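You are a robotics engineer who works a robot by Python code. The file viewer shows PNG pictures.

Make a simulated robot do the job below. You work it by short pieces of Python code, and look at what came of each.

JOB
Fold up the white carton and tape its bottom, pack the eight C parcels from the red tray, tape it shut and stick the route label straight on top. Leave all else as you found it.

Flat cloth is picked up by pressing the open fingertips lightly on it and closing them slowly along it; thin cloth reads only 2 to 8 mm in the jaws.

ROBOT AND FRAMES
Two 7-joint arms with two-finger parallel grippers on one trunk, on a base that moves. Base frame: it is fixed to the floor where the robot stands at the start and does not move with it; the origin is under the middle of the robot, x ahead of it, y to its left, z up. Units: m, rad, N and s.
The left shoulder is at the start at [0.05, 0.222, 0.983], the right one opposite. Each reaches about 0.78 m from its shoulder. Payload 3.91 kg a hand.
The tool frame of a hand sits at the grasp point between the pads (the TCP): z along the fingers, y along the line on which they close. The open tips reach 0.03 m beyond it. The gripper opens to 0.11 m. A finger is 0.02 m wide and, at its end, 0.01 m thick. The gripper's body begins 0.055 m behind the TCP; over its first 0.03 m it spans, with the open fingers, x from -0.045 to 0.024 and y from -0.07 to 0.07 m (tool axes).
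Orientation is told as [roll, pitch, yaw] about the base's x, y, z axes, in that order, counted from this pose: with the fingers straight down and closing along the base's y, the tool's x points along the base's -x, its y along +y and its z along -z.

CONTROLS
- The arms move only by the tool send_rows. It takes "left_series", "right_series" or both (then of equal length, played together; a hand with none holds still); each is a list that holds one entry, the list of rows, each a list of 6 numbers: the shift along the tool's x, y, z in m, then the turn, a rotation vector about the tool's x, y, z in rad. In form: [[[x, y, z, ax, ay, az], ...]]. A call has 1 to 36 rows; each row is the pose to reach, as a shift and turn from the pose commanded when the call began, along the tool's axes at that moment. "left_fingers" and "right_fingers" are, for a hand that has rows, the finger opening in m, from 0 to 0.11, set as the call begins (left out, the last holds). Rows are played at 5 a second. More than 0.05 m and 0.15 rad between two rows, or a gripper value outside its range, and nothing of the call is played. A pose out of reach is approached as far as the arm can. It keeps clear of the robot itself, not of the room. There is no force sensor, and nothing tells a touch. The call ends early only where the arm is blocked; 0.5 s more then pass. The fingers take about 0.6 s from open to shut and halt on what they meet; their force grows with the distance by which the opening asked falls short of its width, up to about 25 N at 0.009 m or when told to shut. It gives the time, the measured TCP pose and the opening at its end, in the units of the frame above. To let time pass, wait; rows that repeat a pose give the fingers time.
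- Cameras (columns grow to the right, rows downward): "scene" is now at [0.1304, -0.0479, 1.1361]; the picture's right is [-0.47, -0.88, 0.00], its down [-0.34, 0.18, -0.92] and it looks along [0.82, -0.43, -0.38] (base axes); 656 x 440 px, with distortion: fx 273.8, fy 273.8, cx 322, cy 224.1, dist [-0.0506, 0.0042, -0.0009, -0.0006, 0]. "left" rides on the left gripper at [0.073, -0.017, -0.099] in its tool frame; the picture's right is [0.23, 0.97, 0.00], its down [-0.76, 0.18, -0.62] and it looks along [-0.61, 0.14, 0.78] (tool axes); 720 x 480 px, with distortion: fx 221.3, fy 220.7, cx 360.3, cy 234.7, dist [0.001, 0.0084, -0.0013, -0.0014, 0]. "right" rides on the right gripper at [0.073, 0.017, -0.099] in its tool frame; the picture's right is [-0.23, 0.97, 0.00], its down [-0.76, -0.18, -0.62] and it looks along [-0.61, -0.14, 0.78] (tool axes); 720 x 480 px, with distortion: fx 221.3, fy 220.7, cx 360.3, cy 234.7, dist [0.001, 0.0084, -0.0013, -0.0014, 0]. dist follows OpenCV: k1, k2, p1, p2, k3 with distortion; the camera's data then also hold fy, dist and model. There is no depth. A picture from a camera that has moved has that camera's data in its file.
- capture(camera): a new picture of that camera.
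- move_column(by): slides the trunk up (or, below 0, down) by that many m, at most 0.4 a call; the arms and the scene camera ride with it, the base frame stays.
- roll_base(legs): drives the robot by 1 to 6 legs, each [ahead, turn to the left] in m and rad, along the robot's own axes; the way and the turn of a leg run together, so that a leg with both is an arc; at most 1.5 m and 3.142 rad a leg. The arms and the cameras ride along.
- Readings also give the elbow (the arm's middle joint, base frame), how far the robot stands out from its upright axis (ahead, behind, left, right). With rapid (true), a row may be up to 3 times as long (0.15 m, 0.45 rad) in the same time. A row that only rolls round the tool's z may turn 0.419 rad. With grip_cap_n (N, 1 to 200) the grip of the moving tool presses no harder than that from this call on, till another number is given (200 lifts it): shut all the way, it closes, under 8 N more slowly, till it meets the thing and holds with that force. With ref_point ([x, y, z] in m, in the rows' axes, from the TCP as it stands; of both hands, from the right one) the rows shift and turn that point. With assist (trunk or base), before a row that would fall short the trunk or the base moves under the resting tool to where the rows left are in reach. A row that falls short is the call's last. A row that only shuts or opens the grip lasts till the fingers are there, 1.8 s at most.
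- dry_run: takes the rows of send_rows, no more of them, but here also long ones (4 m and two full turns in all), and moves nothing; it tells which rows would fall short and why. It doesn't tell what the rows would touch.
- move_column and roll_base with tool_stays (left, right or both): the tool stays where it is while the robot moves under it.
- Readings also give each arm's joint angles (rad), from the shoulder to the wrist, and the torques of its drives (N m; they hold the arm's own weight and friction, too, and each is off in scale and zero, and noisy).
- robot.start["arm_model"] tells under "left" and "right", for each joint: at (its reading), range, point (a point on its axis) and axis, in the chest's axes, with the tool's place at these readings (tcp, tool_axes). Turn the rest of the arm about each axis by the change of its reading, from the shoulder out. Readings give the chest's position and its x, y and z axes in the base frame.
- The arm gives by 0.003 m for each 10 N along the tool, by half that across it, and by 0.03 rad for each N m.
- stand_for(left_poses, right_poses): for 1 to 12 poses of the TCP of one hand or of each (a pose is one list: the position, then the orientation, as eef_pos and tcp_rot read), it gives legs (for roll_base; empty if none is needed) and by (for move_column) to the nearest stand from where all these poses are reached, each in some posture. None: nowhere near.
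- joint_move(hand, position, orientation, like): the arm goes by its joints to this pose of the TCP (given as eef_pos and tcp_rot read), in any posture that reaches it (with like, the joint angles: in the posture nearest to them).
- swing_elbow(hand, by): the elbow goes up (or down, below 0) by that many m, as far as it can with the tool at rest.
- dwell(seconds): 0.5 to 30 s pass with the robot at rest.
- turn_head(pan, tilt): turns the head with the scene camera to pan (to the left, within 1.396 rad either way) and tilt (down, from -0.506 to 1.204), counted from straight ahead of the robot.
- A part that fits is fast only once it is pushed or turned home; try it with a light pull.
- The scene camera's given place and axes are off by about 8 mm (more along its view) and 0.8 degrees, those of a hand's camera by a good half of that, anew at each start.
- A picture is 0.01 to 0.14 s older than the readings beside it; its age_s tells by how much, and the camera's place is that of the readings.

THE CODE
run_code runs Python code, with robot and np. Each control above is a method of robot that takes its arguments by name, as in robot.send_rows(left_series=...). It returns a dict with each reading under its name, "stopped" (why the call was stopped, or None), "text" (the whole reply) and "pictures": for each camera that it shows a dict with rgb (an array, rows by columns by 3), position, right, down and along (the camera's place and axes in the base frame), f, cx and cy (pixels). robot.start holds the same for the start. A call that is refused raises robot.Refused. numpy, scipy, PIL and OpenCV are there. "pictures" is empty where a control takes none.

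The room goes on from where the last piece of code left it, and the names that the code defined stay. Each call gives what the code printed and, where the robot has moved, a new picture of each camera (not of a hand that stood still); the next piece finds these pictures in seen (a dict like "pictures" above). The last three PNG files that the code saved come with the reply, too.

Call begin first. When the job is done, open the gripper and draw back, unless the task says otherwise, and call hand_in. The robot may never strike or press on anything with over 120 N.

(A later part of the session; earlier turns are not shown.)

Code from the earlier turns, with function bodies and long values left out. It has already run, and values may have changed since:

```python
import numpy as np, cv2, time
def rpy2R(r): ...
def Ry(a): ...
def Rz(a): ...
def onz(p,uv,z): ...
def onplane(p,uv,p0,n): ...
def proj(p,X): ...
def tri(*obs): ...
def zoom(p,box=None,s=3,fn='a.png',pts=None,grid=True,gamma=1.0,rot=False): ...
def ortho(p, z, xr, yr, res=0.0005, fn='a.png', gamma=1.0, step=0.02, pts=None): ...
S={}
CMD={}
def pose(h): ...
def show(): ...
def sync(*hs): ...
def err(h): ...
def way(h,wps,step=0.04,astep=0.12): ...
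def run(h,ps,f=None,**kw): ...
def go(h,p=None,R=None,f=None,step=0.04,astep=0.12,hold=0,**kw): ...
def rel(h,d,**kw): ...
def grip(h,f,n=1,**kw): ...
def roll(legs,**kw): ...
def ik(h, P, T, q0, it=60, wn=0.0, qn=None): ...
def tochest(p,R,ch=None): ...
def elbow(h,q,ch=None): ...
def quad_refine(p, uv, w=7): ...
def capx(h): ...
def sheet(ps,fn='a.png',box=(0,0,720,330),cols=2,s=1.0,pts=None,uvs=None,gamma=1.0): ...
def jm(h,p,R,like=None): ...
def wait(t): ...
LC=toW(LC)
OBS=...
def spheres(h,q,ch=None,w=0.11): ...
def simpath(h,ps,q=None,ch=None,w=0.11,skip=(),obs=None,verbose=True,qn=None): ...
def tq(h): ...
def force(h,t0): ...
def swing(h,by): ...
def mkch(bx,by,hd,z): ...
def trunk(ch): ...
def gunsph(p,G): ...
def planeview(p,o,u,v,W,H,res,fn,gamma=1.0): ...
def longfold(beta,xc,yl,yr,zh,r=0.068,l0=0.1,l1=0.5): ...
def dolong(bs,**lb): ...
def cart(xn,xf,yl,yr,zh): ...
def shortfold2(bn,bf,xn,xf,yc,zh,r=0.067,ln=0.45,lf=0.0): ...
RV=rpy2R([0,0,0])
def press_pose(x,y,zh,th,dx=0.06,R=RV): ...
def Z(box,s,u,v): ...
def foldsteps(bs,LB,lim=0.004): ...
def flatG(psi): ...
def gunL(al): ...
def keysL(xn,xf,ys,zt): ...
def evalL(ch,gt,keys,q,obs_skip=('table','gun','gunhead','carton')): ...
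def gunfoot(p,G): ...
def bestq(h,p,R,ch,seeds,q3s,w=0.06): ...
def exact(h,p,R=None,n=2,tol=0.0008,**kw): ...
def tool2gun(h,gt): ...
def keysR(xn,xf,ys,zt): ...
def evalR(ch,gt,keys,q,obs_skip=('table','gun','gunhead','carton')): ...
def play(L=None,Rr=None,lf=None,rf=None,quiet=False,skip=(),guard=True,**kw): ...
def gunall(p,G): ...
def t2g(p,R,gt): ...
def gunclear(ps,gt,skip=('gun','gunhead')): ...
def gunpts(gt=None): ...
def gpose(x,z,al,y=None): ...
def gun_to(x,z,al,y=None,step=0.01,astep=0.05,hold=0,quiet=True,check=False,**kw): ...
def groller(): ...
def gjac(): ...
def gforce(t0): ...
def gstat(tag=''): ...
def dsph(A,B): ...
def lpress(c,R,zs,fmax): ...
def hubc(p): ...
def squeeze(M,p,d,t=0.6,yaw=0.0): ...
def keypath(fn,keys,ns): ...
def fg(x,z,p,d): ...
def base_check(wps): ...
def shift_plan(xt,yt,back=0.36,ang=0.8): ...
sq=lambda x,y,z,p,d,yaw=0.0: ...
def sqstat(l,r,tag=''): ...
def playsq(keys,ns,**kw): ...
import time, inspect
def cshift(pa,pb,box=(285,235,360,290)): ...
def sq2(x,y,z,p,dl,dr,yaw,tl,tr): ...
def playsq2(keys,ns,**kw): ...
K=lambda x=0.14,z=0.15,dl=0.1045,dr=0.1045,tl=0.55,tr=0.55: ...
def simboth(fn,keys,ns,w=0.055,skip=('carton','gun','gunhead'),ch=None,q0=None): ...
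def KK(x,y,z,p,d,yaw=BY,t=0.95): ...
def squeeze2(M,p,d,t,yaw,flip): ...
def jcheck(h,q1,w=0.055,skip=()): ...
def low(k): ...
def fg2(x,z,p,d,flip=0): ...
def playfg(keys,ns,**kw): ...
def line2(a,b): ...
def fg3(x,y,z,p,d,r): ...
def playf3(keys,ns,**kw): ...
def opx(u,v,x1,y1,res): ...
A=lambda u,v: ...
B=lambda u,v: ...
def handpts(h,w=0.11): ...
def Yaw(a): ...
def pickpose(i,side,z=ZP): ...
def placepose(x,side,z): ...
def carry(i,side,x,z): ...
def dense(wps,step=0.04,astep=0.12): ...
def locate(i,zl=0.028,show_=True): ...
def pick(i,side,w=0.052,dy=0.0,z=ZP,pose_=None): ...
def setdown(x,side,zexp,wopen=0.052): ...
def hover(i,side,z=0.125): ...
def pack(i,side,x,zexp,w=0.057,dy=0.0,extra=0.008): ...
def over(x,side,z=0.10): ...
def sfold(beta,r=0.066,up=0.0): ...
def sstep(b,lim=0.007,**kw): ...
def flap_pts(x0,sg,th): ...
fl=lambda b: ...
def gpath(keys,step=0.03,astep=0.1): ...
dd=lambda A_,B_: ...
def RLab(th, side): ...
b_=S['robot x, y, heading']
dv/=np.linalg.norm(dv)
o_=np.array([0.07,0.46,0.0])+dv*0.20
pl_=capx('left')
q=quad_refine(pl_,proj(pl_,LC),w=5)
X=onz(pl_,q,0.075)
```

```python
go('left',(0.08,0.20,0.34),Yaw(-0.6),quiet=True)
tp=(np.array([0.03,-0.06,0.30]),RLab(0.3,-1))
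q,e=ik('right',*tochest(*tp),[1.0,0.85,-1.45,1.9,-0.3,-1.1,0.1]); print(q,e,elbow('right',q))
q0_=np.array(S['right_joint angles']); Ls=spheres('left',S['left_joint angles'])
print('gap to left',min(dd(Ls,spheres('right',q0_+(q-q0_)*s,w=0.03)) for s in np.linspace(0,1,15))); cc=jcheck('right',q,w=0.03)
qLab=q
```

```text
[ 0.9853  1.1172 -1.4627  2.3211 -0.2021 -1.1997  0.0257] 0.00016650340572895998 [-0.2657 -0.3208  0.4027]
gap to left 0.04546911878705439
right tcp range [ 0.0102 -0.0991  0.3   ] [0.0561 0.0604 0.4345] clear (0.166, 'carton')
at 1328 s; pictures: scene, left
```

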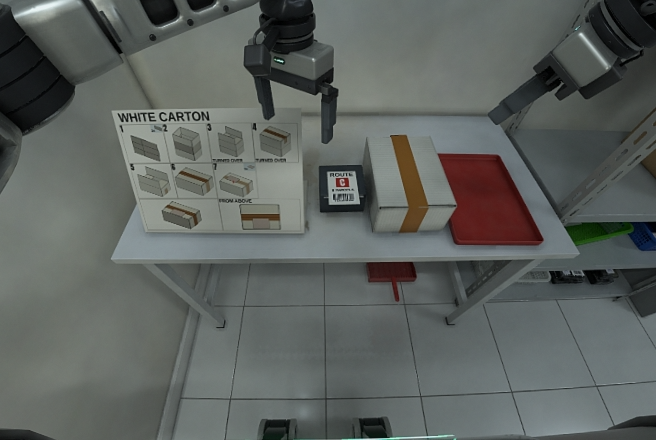

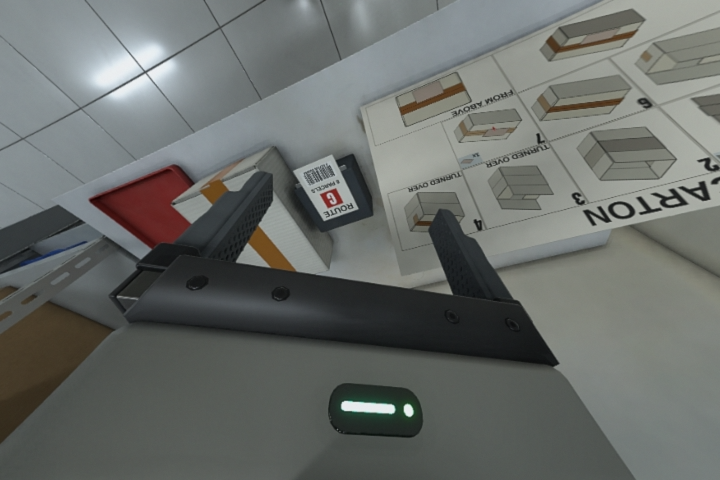

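```python
go('left',(0.06,0.30,0.37),Yaw(-0.6),quiet=True)
jm('right',*tp,like=qLab)
P=way('right',[((0.0,0.03,0.2),RLab(0.1,-1)),((0.03,0.105,0.12),RLab(0,-1)),((0.05,0.105,0.076),RLab(0,-1))],0.035)
run('right',P+[P[-1]],0.024,quiet=True); show(); print(err('right'))
go('left',(0.09,0.19,0.29),Yaw(-0.6),quiet=True,hold=1)
pr_=capx('right'); pl_=capx('left'); ps=capx('scene')
zoom(pr_,(260,40,500,280),4.5,'a.png',pts=proj(pr_,LC),gamma=0.7)
```

```text
right at [ 0.0301 -0.0592  0.3017] [-1.275 -0.003  1.575] q [0.935, 1.117, -1.424, 2.318, -0.223, -1.185, 0.021]
left [0.0612 0.3007 0.3726] [-0.001  0.002 -0.596] w 0.1101 q [1.637, 0.531, -1.422, 1.452, 1.611, -1.759, 0.333] elb [-0.123   0.5132  0.5053]
right [0.0499 0.1011 0.0745] [-1.567  0.004  1.565] w 0.0239 q [0.588, 0.248, -1.644, 1.183, -1.056, -1.297, 0.579] elb [-0.2273 -0.1165  0.2398]
base [-0.4424  0.1603 -0.002 ] chest [-0.4395  0.1596  0.4857] travel [-0.479, 0.003] t 1336.4
(array([-0.0001, -0.0039, -0.0015]), array([-0.004 ,  0.0038, -0.0058]))
at 1338 s; pictures: scene, right, left, a.png
```

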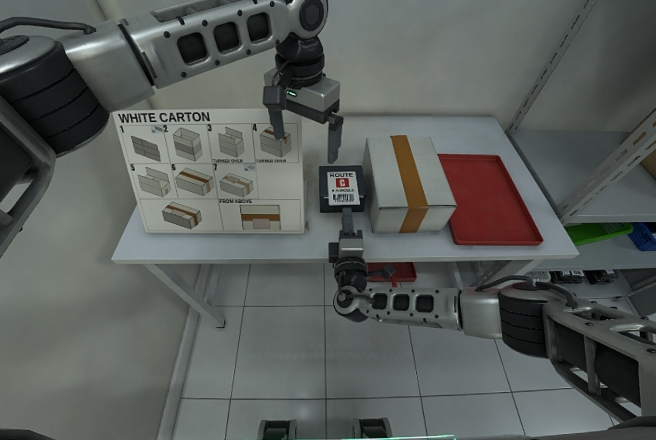

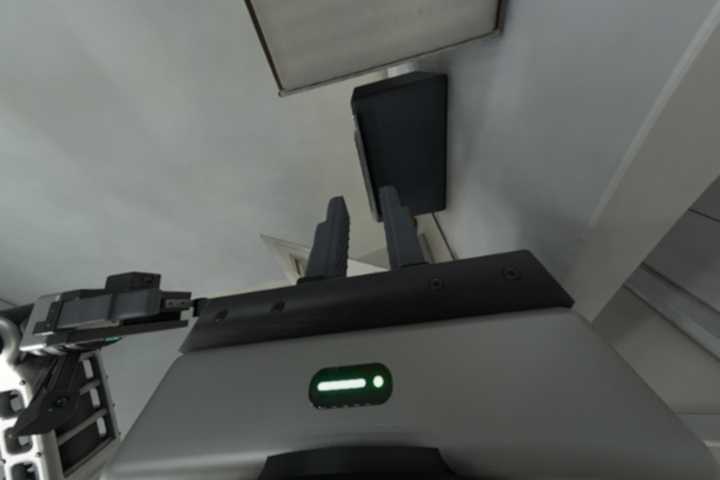

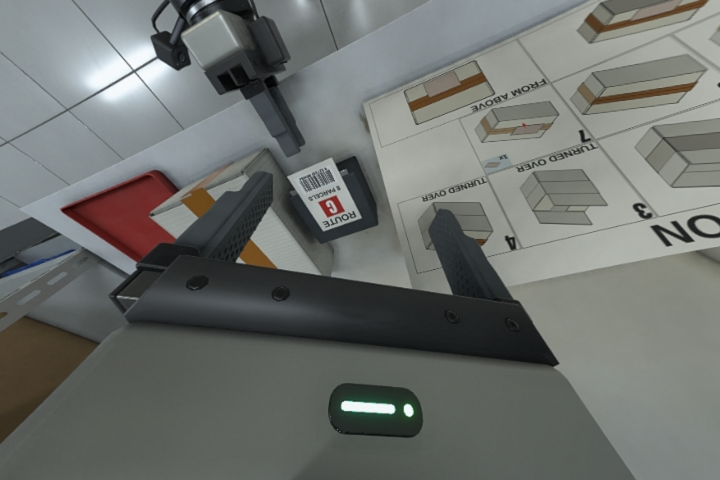

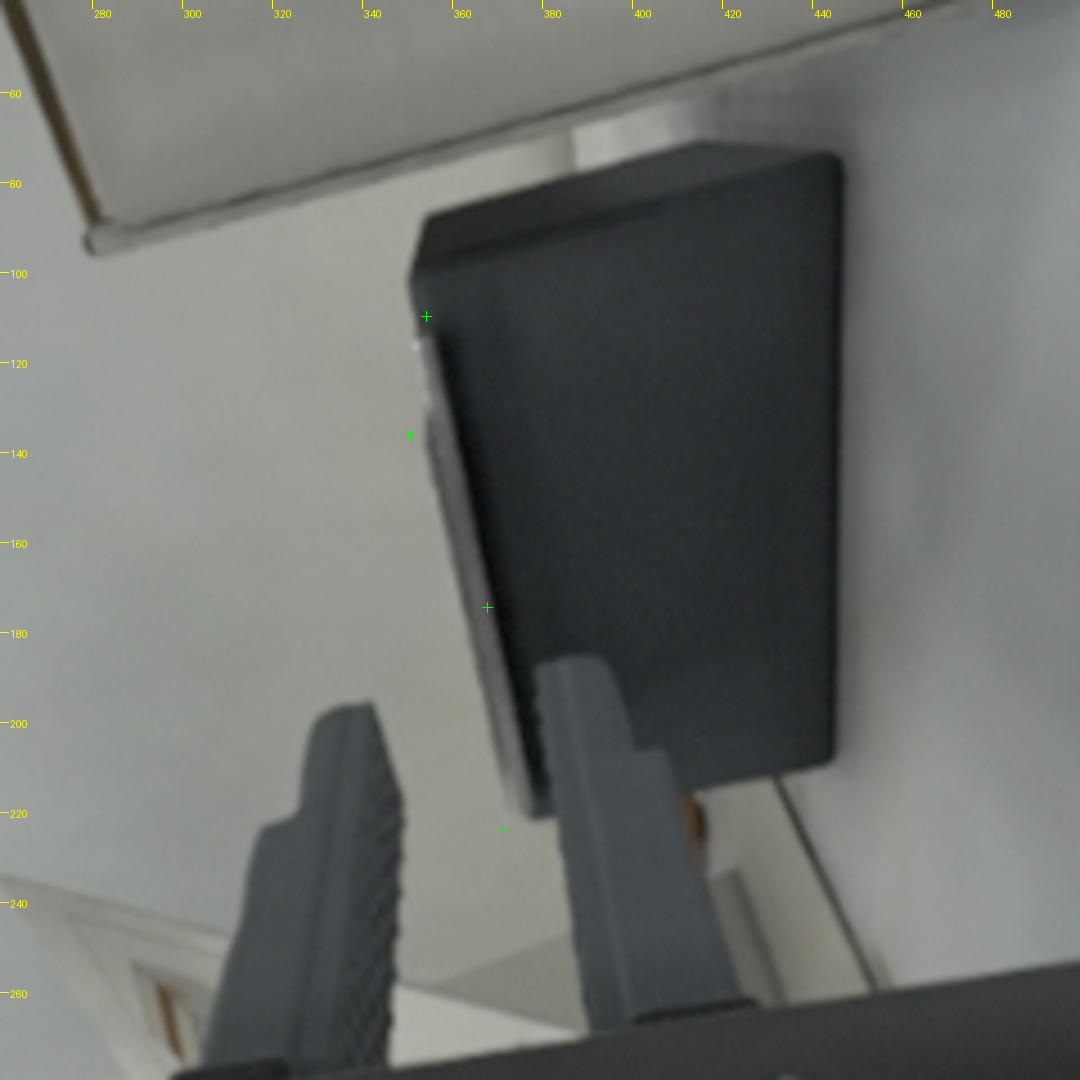

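```python
bx_=(260,40,500,280)
print(onplane(pr_,[Z(bx_,4.5,428,440),Z(bx_,4.5,468,620),Z(bx_,4.5,508,808)],(0.108,0,0),(1,0,0)))
q=quad_refine(pl_,proj(pl_,LC),w=5); print(onz(pl_,q,0.074))
qs_=quad_refine(ps,proj(ps,LC),w=3); print([tri((pl_,q[i]),(ps,qs_[i])) for i in range(4)])
p,R=pose('right'); tipU=np.array([p+R@[s*0.01,-0.022,0.03] for s in(-1,1)]+[p+R@[s*0.01,-0.012,0.03] for s in(-1,1)])
zoom(pl_,(250,90,390,250),6,'a.png',pts=np.vstack([q,proj(pl_,tipU)]),gamma=0.7)
zoom(pr_,(340,100,400,230),8,'b.png',gamma=0.7);
```

```text
[[0.108  0.068  0.0725]
 [0.108  0.0985 0.0727]
 [0.108  0.1392 0.0733]]
[[0.2252 0.1417 0.074 ]
 [0.2264 0.064  0.074 ]
 [0.1105 0.0631 0.074 ]
 [0.1097 0.1405 0.074 ]]
[(array([0.2216, 0.1439, 0.0782]), [0.0013, 0.0013]), (array([0.2213, 0.0683, 0.0799]), [0.0016, 0.0016]), (array([0.1091, 0.0656, 0.0753]), [0.0019, 0.0019]), (array([0.109 , 0.1419, 0.0744]), [0.0014, 0.0014])]
at 1338 s; pictures: a.png, b.png
```

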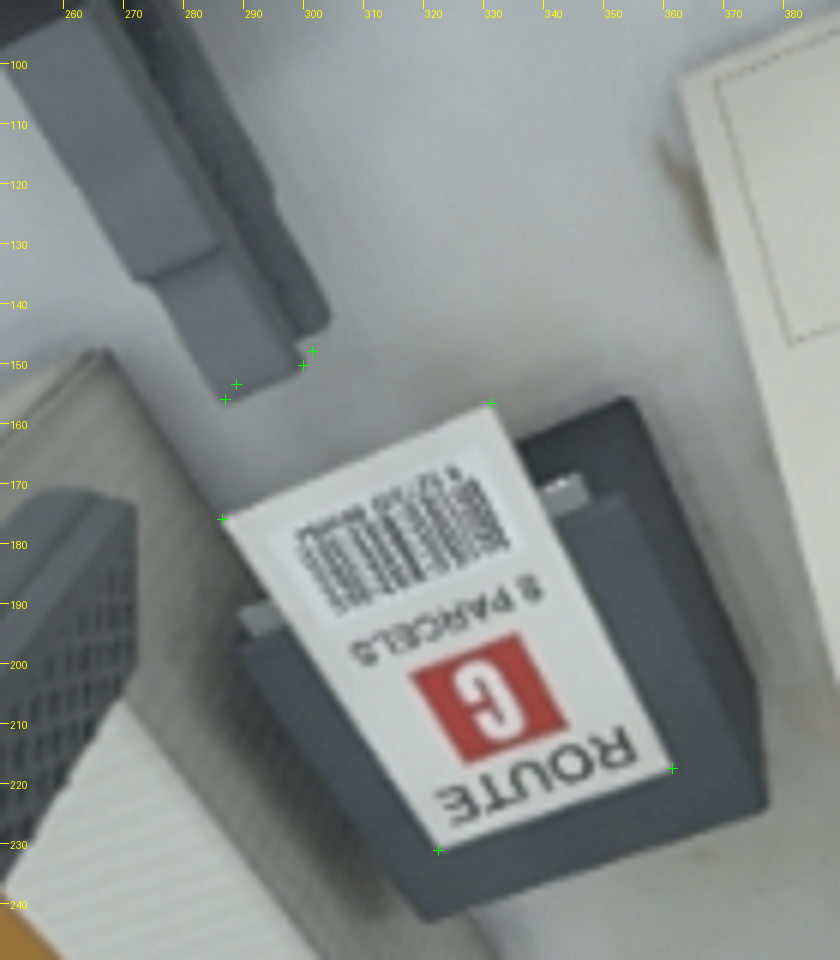

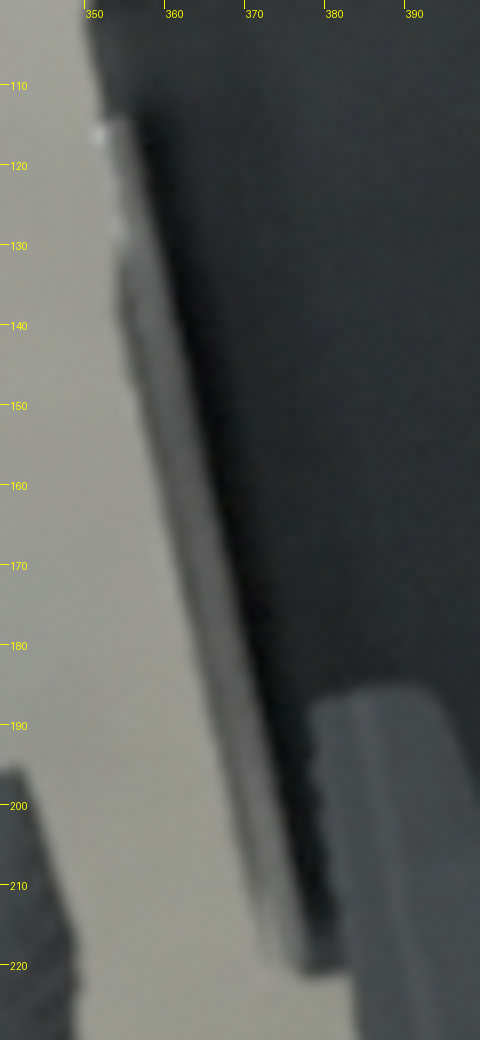

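```python
RL0=RLab(0,-1); SKL=('label','disp')
exact('right',(0.068,0.1035,0.0738),RL0,step=0.01,skip=SKL); dcmd=CMD['right'][0]-pose('right')[0]; tr0=tq('right')
go('right',np.array([0.0975,0.1035,0.0738])+dcmd,RL0,step=0.006,quiet=True,skip=SKL); print(pose('right')[0],np.round(force('right',tr0),1))
exact('right',np.array([0.0975,0.1035,0.0738]),None,n=0,skip=SKL) if False else None
pr_=capx('right'); pl_=capx('left')
zoom(pr_,(290,110,450,290),5,'a.png',gamma=0.7); zoom(pl_,(250,90,390,250),6,'b.png',gamma=0.7);
```

```text
right at [0.0688 0.1051 0.0734] [-1.567  0.004  1.565] w 0.0239 cmd [0.0682 0.1062 0.0758]
[0.0952 0.1026 0.0732] [-1.9 -0.3  0.1]
at 1342 s; pictures: scene, right, a.png, b.png
```

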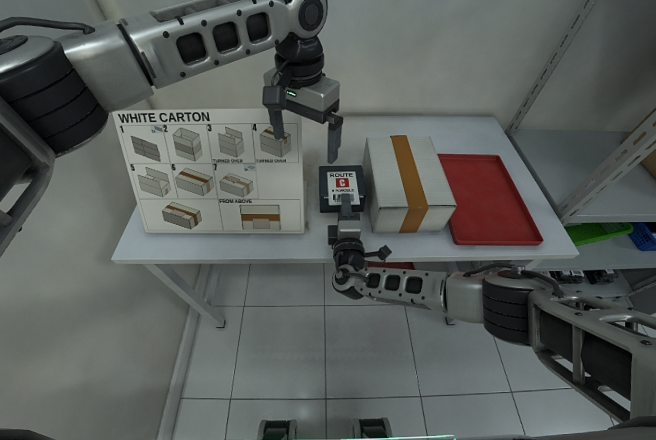

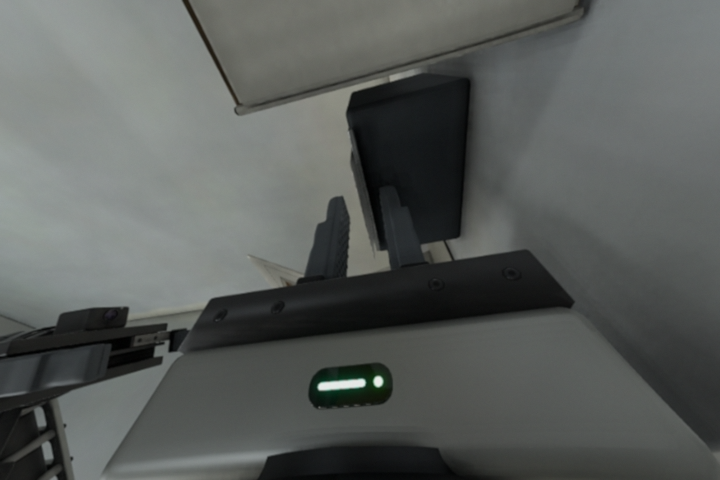

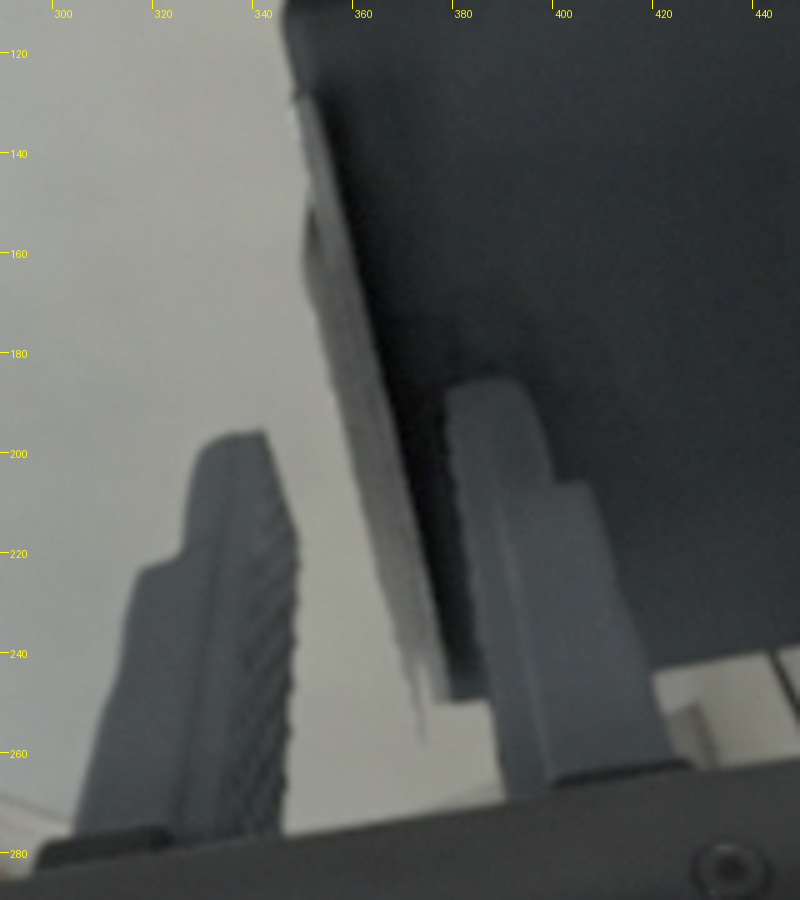

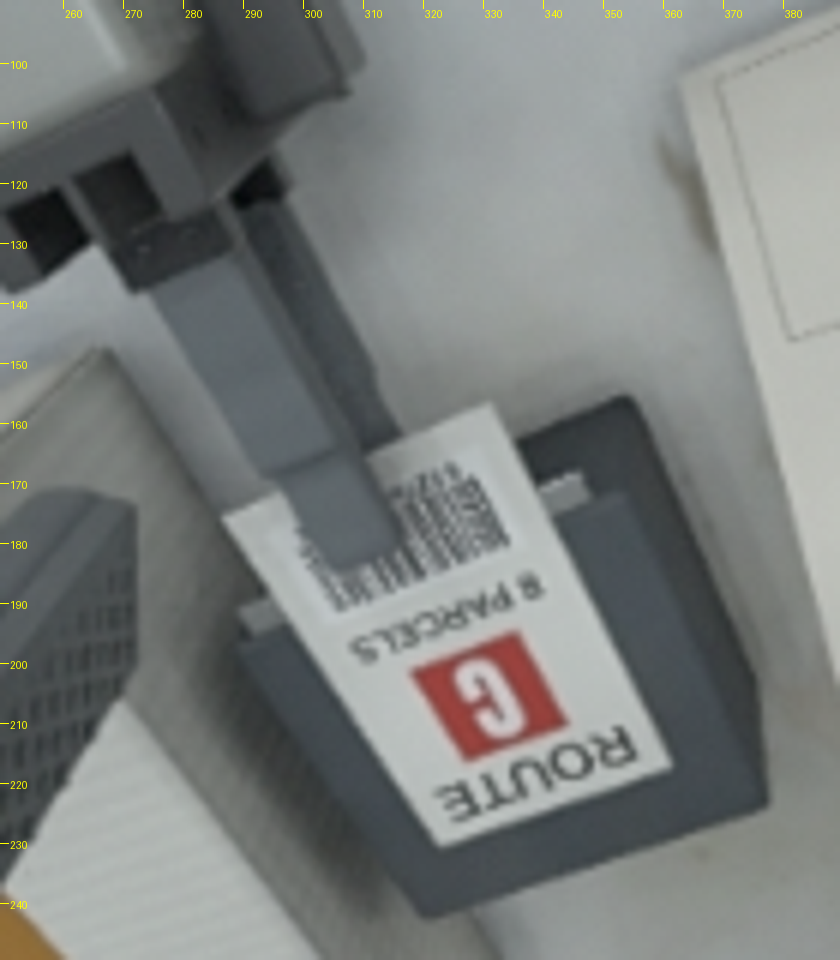

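```python
print(onplane(pr_,[(350.5,162),(361.5,210),(373.5,256)],(0.109,0,0),(1,0,0)))
rel('right',(0.0025,0.0005,0.0003),quiet=True,skip=SKL); tr0=tq('right')
grip('right',0.0,n=4,quiet=True,skip=SKL); print('w',S['right_width'],pose('right')[0],np.round(force('right',tr0),1)); LG=pose('right')
pa=capx('left'); ra=capx('right')
for i in range(3):
    rel('right',(-0.004,0,0.0005),quiet=True,skip=SKL); print(pose('right')[0],np.round(err('right')[0]*1000,1),np.round(force('right',tr0),1),S['right_width'])
    if np.linalg.norm(force('right',tr0))>12: break
pb=capx('left'); rb=capx('right')
sheet([pa,pb],'b.png',box=(250,90,390,250),s=4.5,gamma=0.7); sheet([ra,rb],'a.png',box=(290,80,450,290),s=4,gamma=0.7)
```

```text
[[0.109  0.0686 0.0722]
 [0.109  0.0999 0.073 ]
 [0.109  0.1411 0.0729]]
w 0.0 [0.0987 0.1027 0.0736] [1.  0.9 0.1]
[0.0941 0.1028 0.0734] [-1.3 -2.3 -3.6] [0.4 0.2 0.5] 0.0
[0.0901 0.1034 0.0757] [-1.3 -1.7 -1.8] [0.1 0.2 0.6] 0.0
[0.0864 0.1043 0.0761] [-1.  -0.8 -1.9] [ 3.3  2.4 -1.7] 0.0
at 1346 s; pictures: scene, right, b.png, a.png
```

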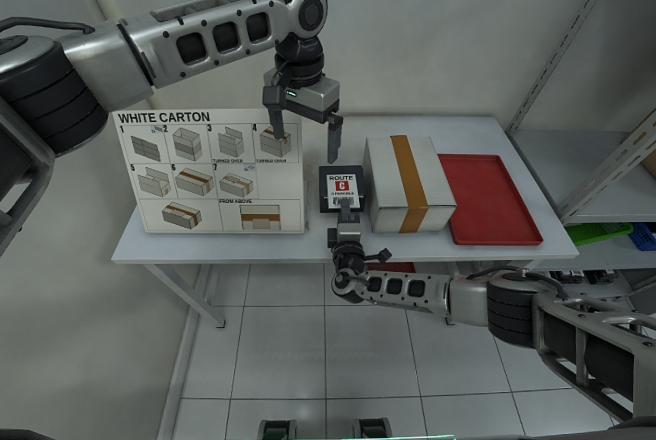

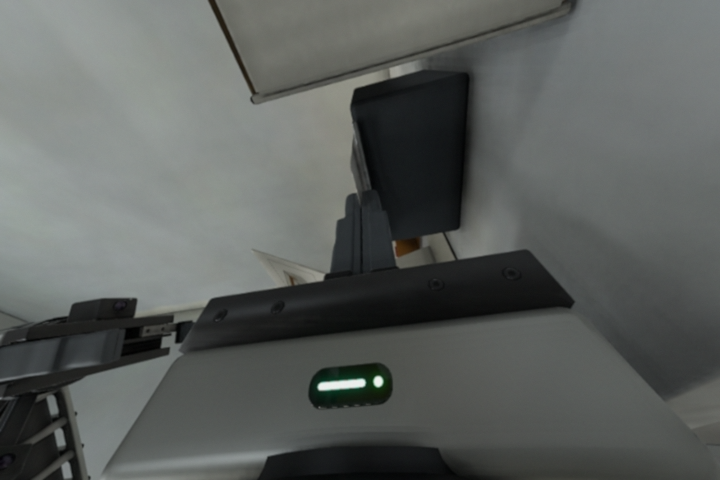

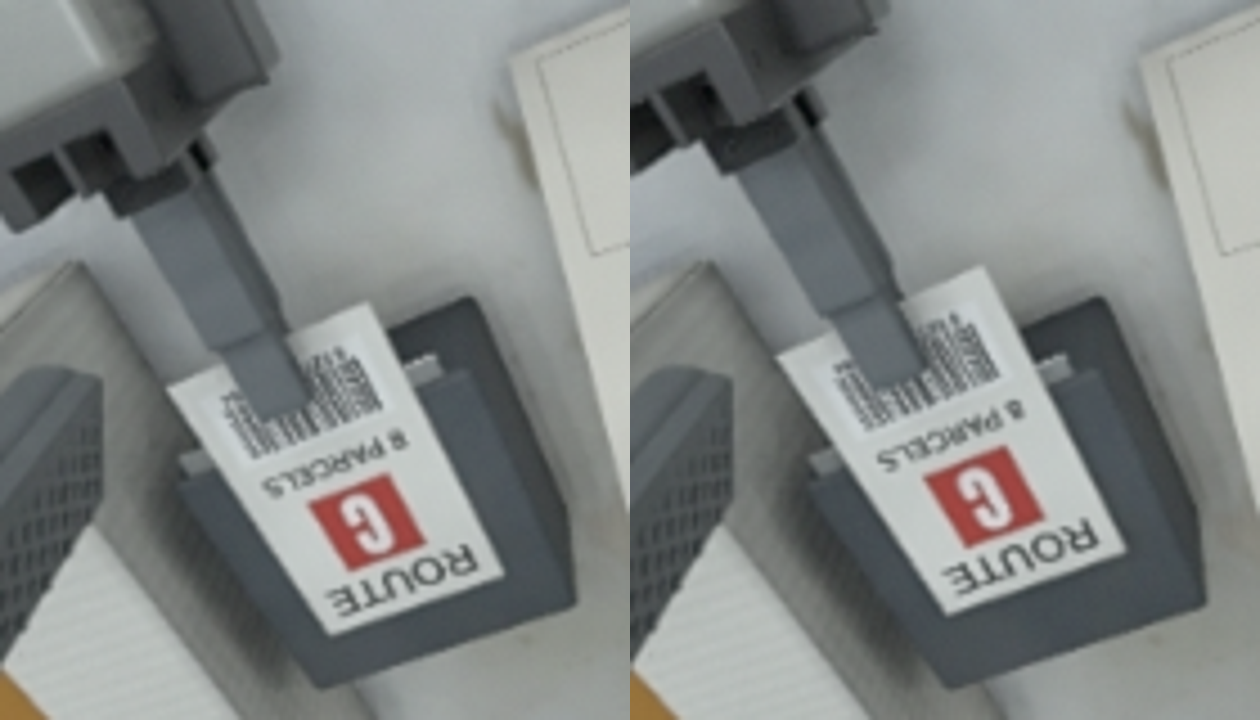

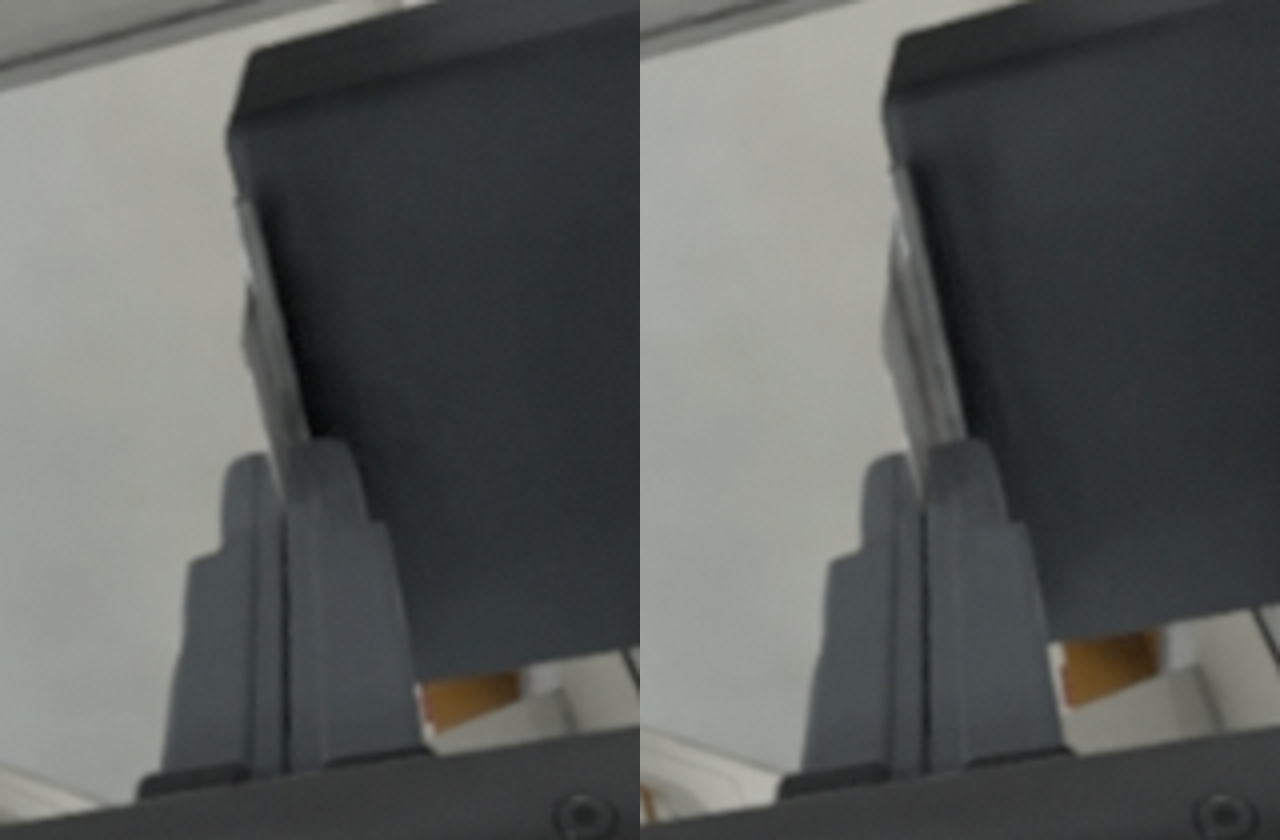

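```python
rel('right',(-0.025,0,0.004),step=0.006,quiet=True,skip=SKL); print(np.round(force('right',tr0),1))
rel('right',(-0.01,0,0.025),step=0.008,quiet=True,skip=SKL,hold=2); print(pose('right')[0])
pb=capx('left'); rb=capx('right'); sb=capx('scene')
# label corners in the tool frame, from the pinch pose
LCn=np.array([[0.2235,0.1425,0.0736],[0.2245,0.0660,0.0736],[0.1100,0.0650,0.0736],[0.1090,0.1415,0.0736]])
LT=(LCn-LG[0])@LG[1]; print(LT)
def labpts(): p,R=pose('right'); return LT@R.T+p
zoom(pb,(230,40,390,220),5,'b.png',pts=proj(pb,labpts()),gamma=0.7); zoom(rb,(290,60,450,290),4,'a.png',pts=proj(rb,labpts()),gamma=0.7);
```

```text
[ 3.2  2.2 -0.3]
[0.0515 0.1039 0.1046]
[[-0.0404 -0.0001  0.1246]
 [ 0.0361  0.0002  0.126 ]
 [ 0.0376  0.0002  0.0115]
 [-0.0388 -0.0002  0.0101]]
at 1348 s; pictures: scene, right, b.png, a.png
```

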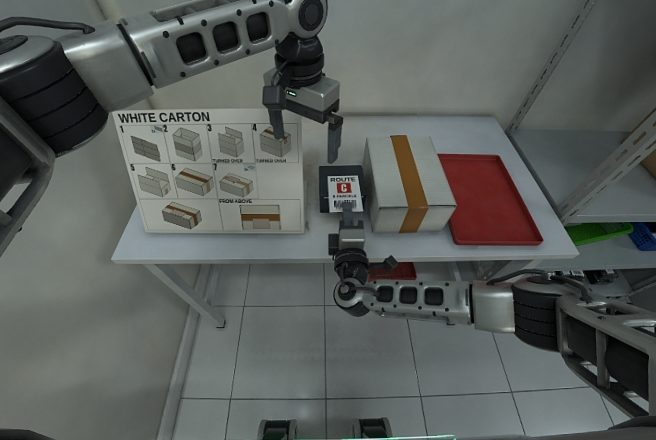

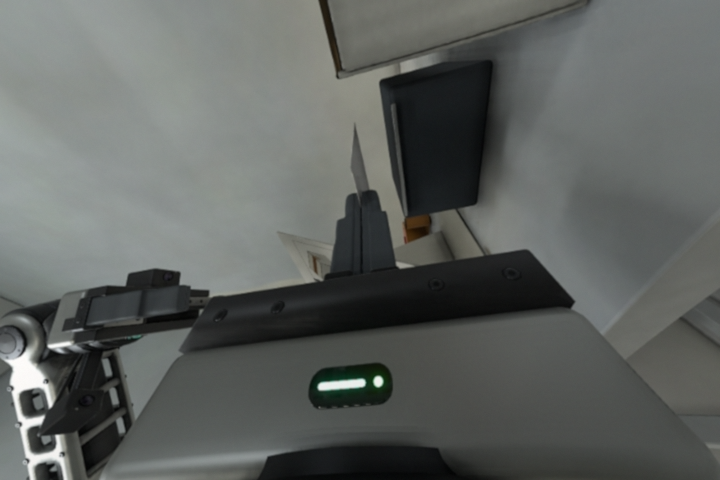

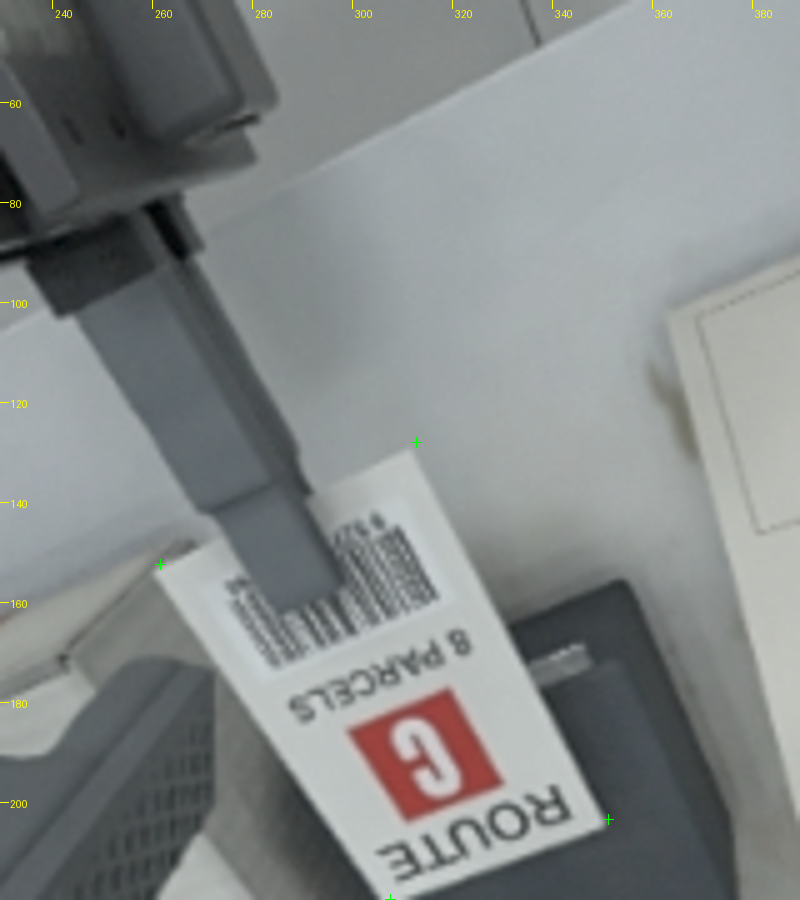

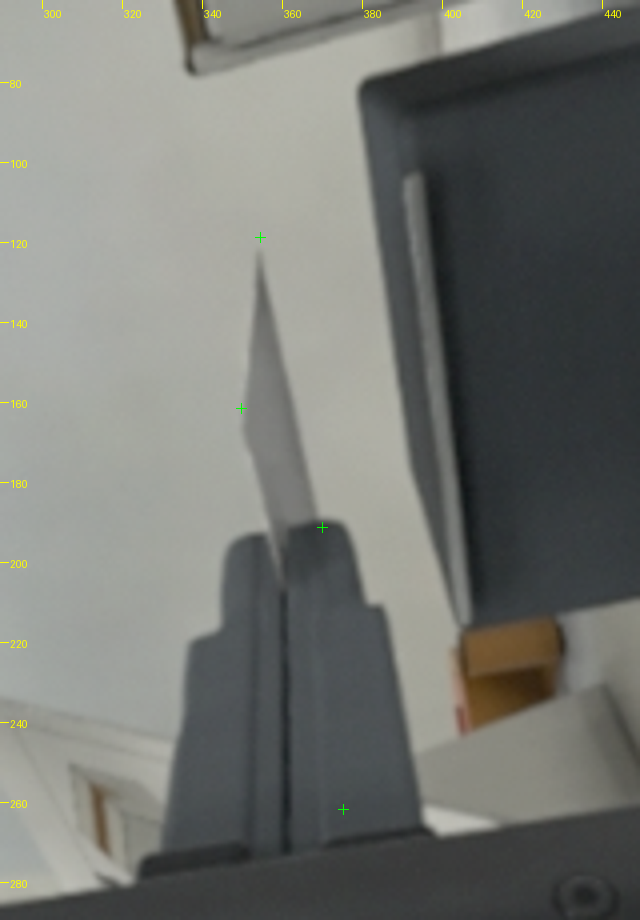

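```python
OBS.pop('label',None); topz=0.1035
LT=LT+[-0.001,0,0]
FE=(LT[0]+LT[1])/2; NE=(LT[2]+LT[3])/2; ax_=FE-NE; lyaw=np.arctan2(-ax_[0],ax_[2]); print(FE,NE,'label yaw in hand',lyaw)
def labpose(xf_,y,zf,th,yaw=0.0):
    R=Rz(yaw)@RLab(th,-1)@Ry(lyaw); return np.array([xf_,y,zf])-R@FE,R
t_=labpose(0.263,-0.0175,topz+0.012,0.35); print((LT@t_[1].T+t_[0]))
P=way('right',[((0.04,0.09,0.17),RLab(0.1,-1)),(t_[0]+[-0.02,0,0.03],t_[1]),t_],0.02,0.08)
qs,me,mm,wo=simpath('right',P,w=0.0)
P2=dense([t_,(np.array([0.155,-0.0175,0.15]),RLab(0.92,-1))]); q2=simpath('right',P2,q=qs[-1],w=0.04)[0]; print(np.round(np.array(q2)[:,4:],2).tolist())
Lp=(np.array([0.13,0.15,0.27]),rpy2R([0,-0.3,-1.0])); ql=simpath('left',way('left',[Lp]),w=0.11)[0]
print('gap',min(dd(spheres('left',a_),spheres('right',b2,w=0.04)) for a_ in(S['left_joint angles'],) for b2 in qs),min(dd(spheres('left',ql[-1]),spheres('right',b2,w=0.04)) for b2 in q2))
go('left',(0.09,0.21,0.33),quiet=True)
run('right',P+[P[-1]],quiet=True); go('left',*Lp,quiet=True,hold=1); show()
pl_=capx('left'); ps=capx('scene'); pr_=capx('right')
zoom(pl_,(220,60,500,280),4.4,'a.png',pts=proj(pl_,labpts()),gamma=0.7)
ortho(pl_,topz,(0.05,0.36),(-0.17,0.06),res=0.0003,fn='b.png',gamma=0.7);
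```

```text
[-0.0032  0.      0.1253] [-0.0016 -0.      0.0108] label yaw in hand 0.01352962111030932
[[ 0.2629  0.0208  0.1157]
 [ 0.2631 -0.0558  0.1153]
 [ 0.1555 -0.0558  0.1546]
 [ 0.1553  0.0208  0.155 ]]
right n 13 ikerr 0.000 margin 0.65 clear (0.02, 'carton', 12) q [ 0.87  0.66 -1.47  1.56 -0.37 -0.92  0.15]
right n 6 ikerr 0.000 margin 0.95 clear (0.006, 'carton', 5) q [ 1.15  0.6  -1.55  1.42  0.65 -0.94 -0.44]
[[-0.37, -0.92, 0.15], [-0.16, -0.91, 0.03], [0.04, -0.91, -0.08], [0.25, -0.91, -0.2], [0.46, -0.92, -0.32], [0.65, -0.94, -0.44]]
left n 5 ikerr 0.000 margin 0.47 clear (0.028, 'card', 4) q [ 1.44  0.16 -1.46  1.06  1.45 -1.29 -0.11]
gap 0.05998150409485867 0.07303824748323466
left [0.1312 0.1517 0.2703] [ 0.007 -0.302 -1.003] w 0.1101 q [1.426, 0.162, -1.447, 1.072, 1.424, -1.288, -0.106] elb [-0.098   0.41    0.4536]
right [ 0.145  -0.0203  0.1559] [-1.215  0.009  1.555] w 0.0 q [0.855, 0.651, -1.47, 1.541, -0.379, -0.916, 0.155] elb [-0.2018 -0.2262  0.3294]
base [-0.4424  0.1603 -0.002 ] chest [-0.4401  0.1598  0.4914] travel [-0.479, 0.003] t 1353.8
at 1354 s; pictures: scene, right, left, a.png, b.png
```

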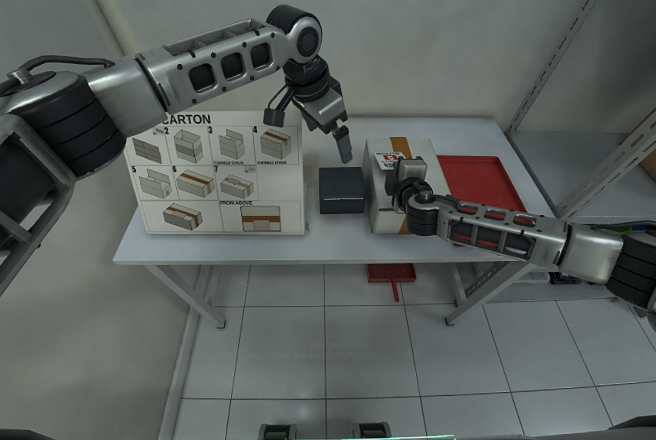

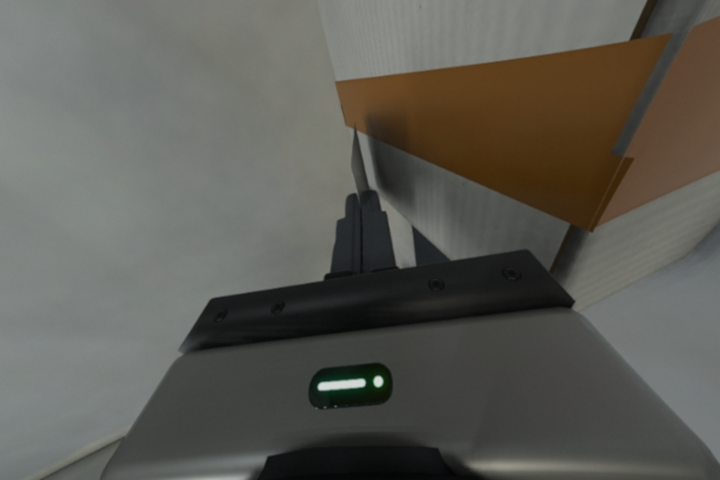

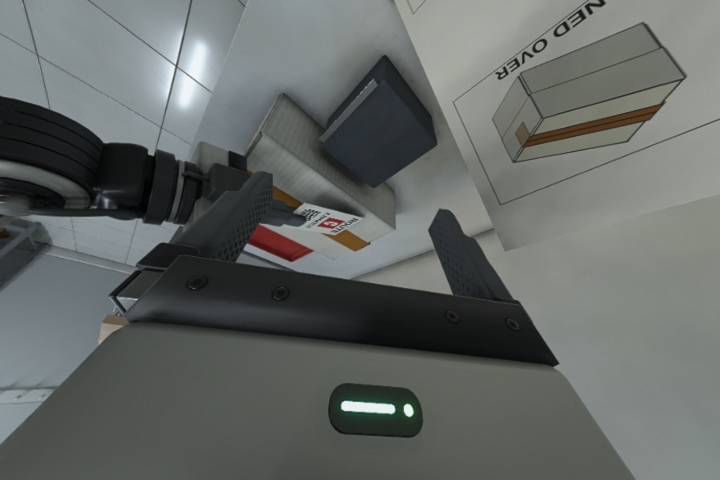

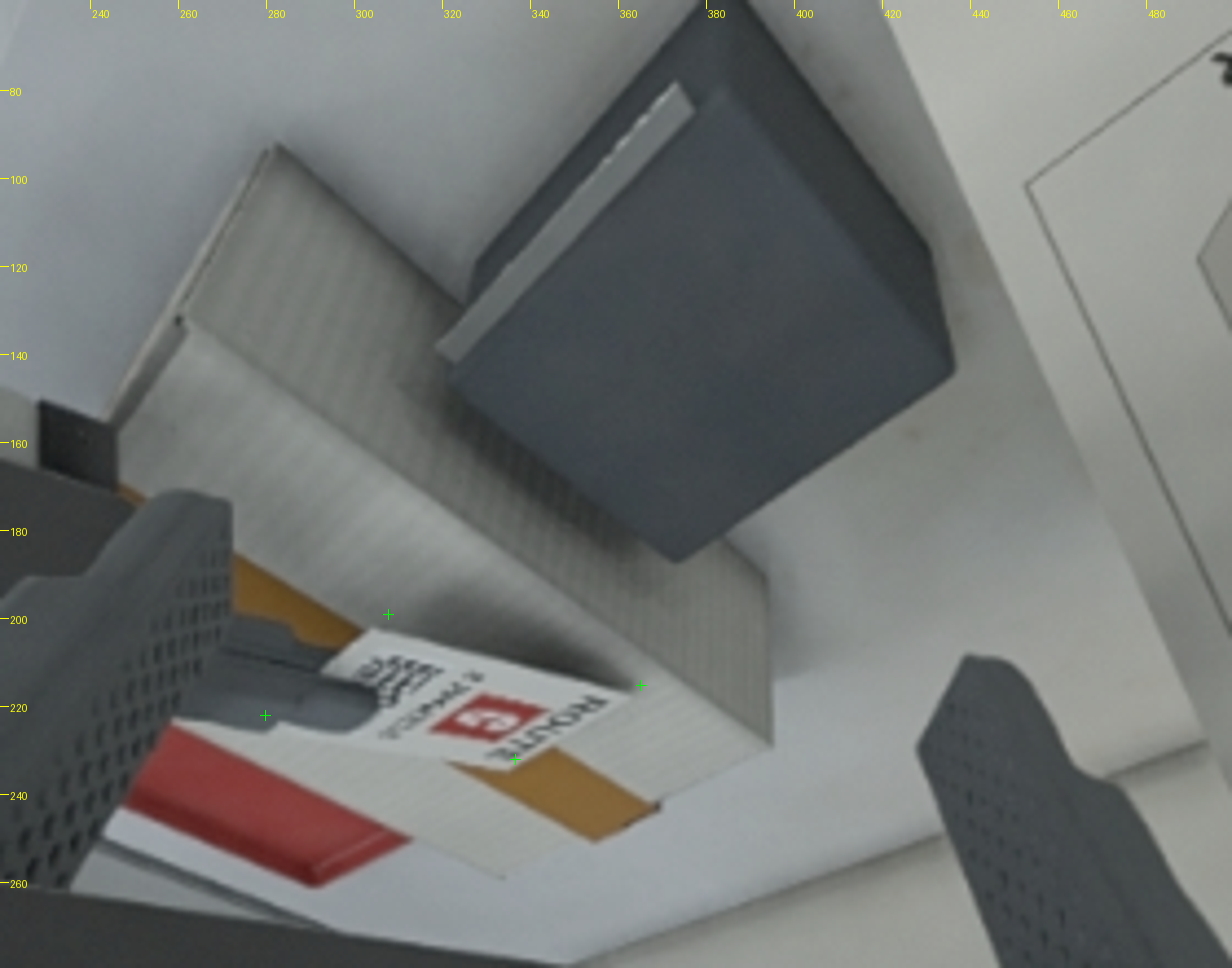

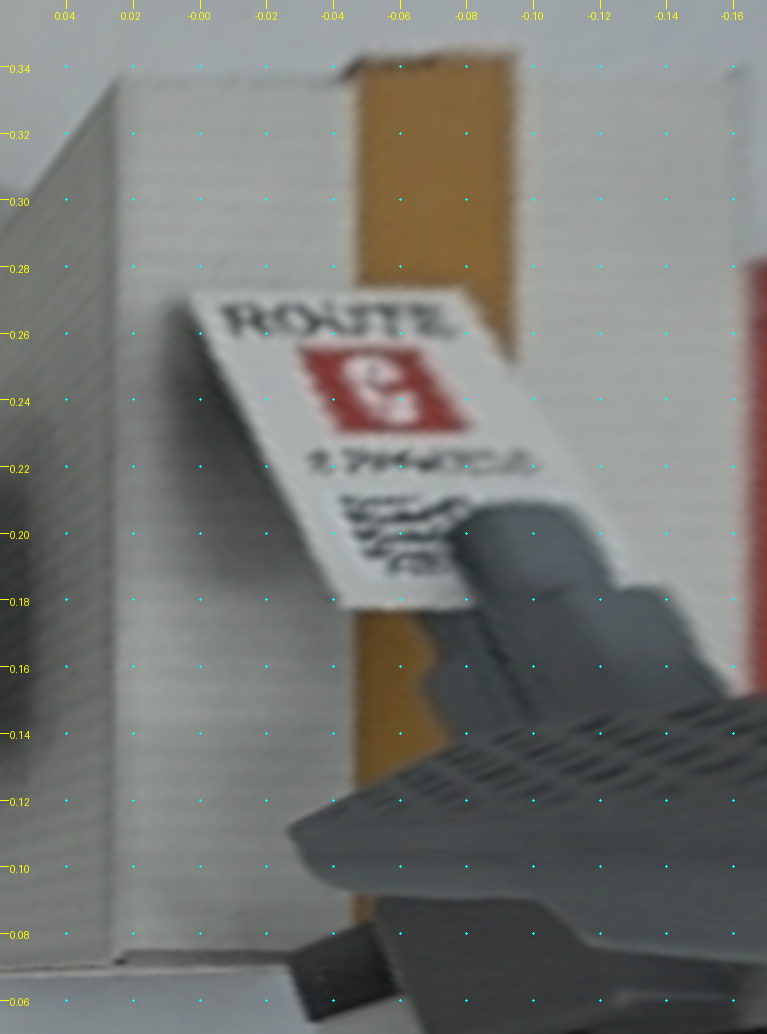

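```python
import inspect
show()
print(LT,FE,NE,lyaw,topz)
print(OBS)
```

```text
left [0.1312 0.1517 0.2703] [ 0.007 -0.302 -1.003] w 0.1101 q [1.426, 0.162, -1.447, 1.072, 1.424, -1.288, -0.106] elb [-0.098   0.41    0.4536]
right [ 0.145  -0.0203  0.1559] [-1.215  0.009  1.555] w 0.0 q [0.855, 0.651, -1.47, 1.541, -0.379, -0.916, 0.155] elb [-0.2018 -0.2262  0.3294]
base [-0.4424  0.1603 -0.002 ] chest [-0.4401  0.1598  0.4914] travel [-0.479, 0.003] t 1353.8
[[-0.0414 -0.0001  0.1246]
 [ 0.0351  0.0002  0.126 ]
 [ 0.0366  0.0002  0.0115]
 [-0.0398 -0.0002  0.0101]] [-0.0032  0.      0.1253] [-0.0016 -0.      0.0108] 0.01352962111030932 0.1035
{'table': (array([ 0.3 ,  0.09, -0.02]), array([[1., 0., 0.],
       [0., 1., 0.],
       [0., 0., 1.]]), array([0.3 , 0.6 , 0.02])), 'wall': (array([0.755, 0.   , 0.5  ]), array([[1., 0., 0.],
       [0., 1., 0.],
       [0., 0., 1.]]), array([0.145, 2.   , 1.5  ])), 'lwall': (array([-0.5  ,  0.875,  0.5  ]), array([[1., 0., 0.],
       [0., 1., 0.],
       [0., 0., 1.]]), array([1.5  , 0.125, 1.5  ])), 'card': (array([0.1485, 0.416 , 0.1325]), array([[ 0.5097,  0.    , -0.8603],
       [ 0.    ,  1.    ,  0.    ],
       [ 0.8603,  0.    ,  0.5097]]), array([0.154, 0.213, 0.004])), 'cardleg': (array([0.21 , 0.415, 0.06 ]), array([[1., 0., 0.],
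       [0., 1., 0.],
       [0., 0., 1.]]), array([0.06 , 0.135, 0.06 ])), 'disp': (array([0.1925, 0.106 , 0.037 ]), array([[1., 0., 0.],
       [0., 1., 0.],
       [0., 0., 1.]]), array([0.0575, 0.061 , 0.037 ])), 'tray': (array([ 0.1925, -0.3   ,  0.01  ]), array([[1., 0., 0.],
       [0., 1., 0.],
       [0., 0., 1.]]), array([0.1675, 0.12  , 0.01  ])), 'shelf': (array([ 0.355, -1.01 ,  0.1  ]), array([[1., 0., 0.],
       [0., 1., 0.],
       [0., 0., 1.]]), array([0.245, 0.49 , 1.1  ])), 'gun': (array([0.4011, 0.3184, 0.031 ]), array([[-0.6997, -0.7145,  0.    ],
       [ 0.7145, -0.6997,  0.    ],
       [ 0.    ,  0.    ,  1.    ]]), array([0.055, 0.055, 0.03 ])), 'gunhead': (array([0.4969, 0.3492, 0.031 ]), array([[-0.6997, -0.7145,  0.    ],
       [ 0.7145, -0.6997,  0.    ],
       [ 0.    ,  0.    ,  1.    ]]), array([0.025, 0.03 , 0.03 ])), 'carton': (array([ 0.2055, -0.0625,  0.052 ]), array([[1., 0., 0.],
       [0., 1., 0.],
       [0., 0., 1.]]), array([0.1325, 0.0945, 0.052 ]))}
at 1354 s; pictures: none, as the robot has not moved
```

```python
import types
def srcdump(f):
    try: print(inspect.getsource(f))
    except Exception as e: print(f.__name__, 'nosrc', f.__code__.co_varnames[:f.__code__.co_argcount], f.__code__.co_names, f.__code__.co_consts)
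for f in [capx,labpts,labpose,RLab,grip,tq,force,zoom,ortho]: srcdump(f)
pl=capx('left'); pr=capx('right')
print(pl.keys())
L=labpts(); print(L)
zoom(pl,fn='a.png',s=2,pts=L,grid=False)
zoom(pr,fn='b.png',s=2,pts=L,grid=False)
```

```text
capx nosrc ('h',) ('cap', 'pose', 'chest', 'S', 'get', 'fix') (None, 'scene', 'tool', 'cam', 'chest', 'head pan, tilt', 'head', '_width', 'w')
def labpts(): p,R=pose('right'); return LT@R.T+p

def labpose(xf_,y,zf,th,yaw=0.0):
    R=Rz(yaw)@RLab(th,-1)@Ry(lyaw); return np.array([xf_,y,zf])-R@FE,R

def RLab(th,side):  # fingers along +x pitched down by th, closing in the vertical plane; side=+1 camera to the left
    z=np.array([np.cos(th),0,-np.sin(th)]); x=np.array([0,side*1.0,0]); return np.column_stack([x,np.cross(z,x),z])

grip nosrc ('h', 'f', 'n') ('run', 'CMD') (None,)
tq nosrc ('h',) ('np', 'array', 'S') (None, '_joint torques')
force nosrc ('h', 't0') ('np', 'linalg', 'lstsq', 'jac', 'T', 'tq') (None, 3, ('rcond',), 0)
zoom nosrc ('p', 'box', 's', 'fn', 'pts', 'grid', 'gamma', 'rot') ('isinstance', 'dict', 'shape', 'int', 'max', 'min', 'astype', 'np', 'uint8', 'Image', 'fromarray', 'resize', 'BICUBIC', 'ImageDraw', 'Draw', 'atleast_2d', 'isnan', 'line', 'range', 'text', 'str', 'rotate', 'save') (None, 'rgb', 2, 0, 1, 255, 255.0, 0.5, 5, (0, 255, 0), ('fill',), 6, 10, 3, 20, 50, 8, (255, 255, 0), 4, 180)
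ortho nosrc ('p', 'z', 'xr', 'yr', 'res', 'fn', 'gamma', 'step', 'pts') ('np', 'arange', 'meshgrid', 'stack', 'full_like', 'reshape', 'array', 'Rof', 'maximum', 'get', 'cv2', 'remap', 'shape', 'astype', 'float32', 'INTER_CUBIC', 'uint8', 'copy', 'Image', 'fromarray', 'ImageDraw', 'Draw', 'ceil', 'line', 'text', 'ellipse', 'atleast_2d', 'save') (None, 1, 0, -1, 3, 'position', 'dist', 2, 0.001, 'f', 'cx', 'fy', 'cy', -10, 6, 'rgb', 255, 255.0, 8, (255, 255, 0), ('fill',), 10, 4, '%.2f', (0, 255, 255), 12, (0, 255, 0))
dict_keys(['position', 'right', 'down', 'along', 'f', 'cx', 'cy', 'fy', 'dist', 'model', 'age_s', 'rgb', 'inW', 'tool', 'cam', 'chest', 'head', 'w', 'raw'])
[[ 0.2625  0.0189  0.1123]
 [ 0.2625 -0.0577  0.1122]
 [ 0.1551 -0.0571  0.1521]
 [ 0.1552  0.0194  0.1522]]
at 1354 s; pictures: a.png, b.png
```

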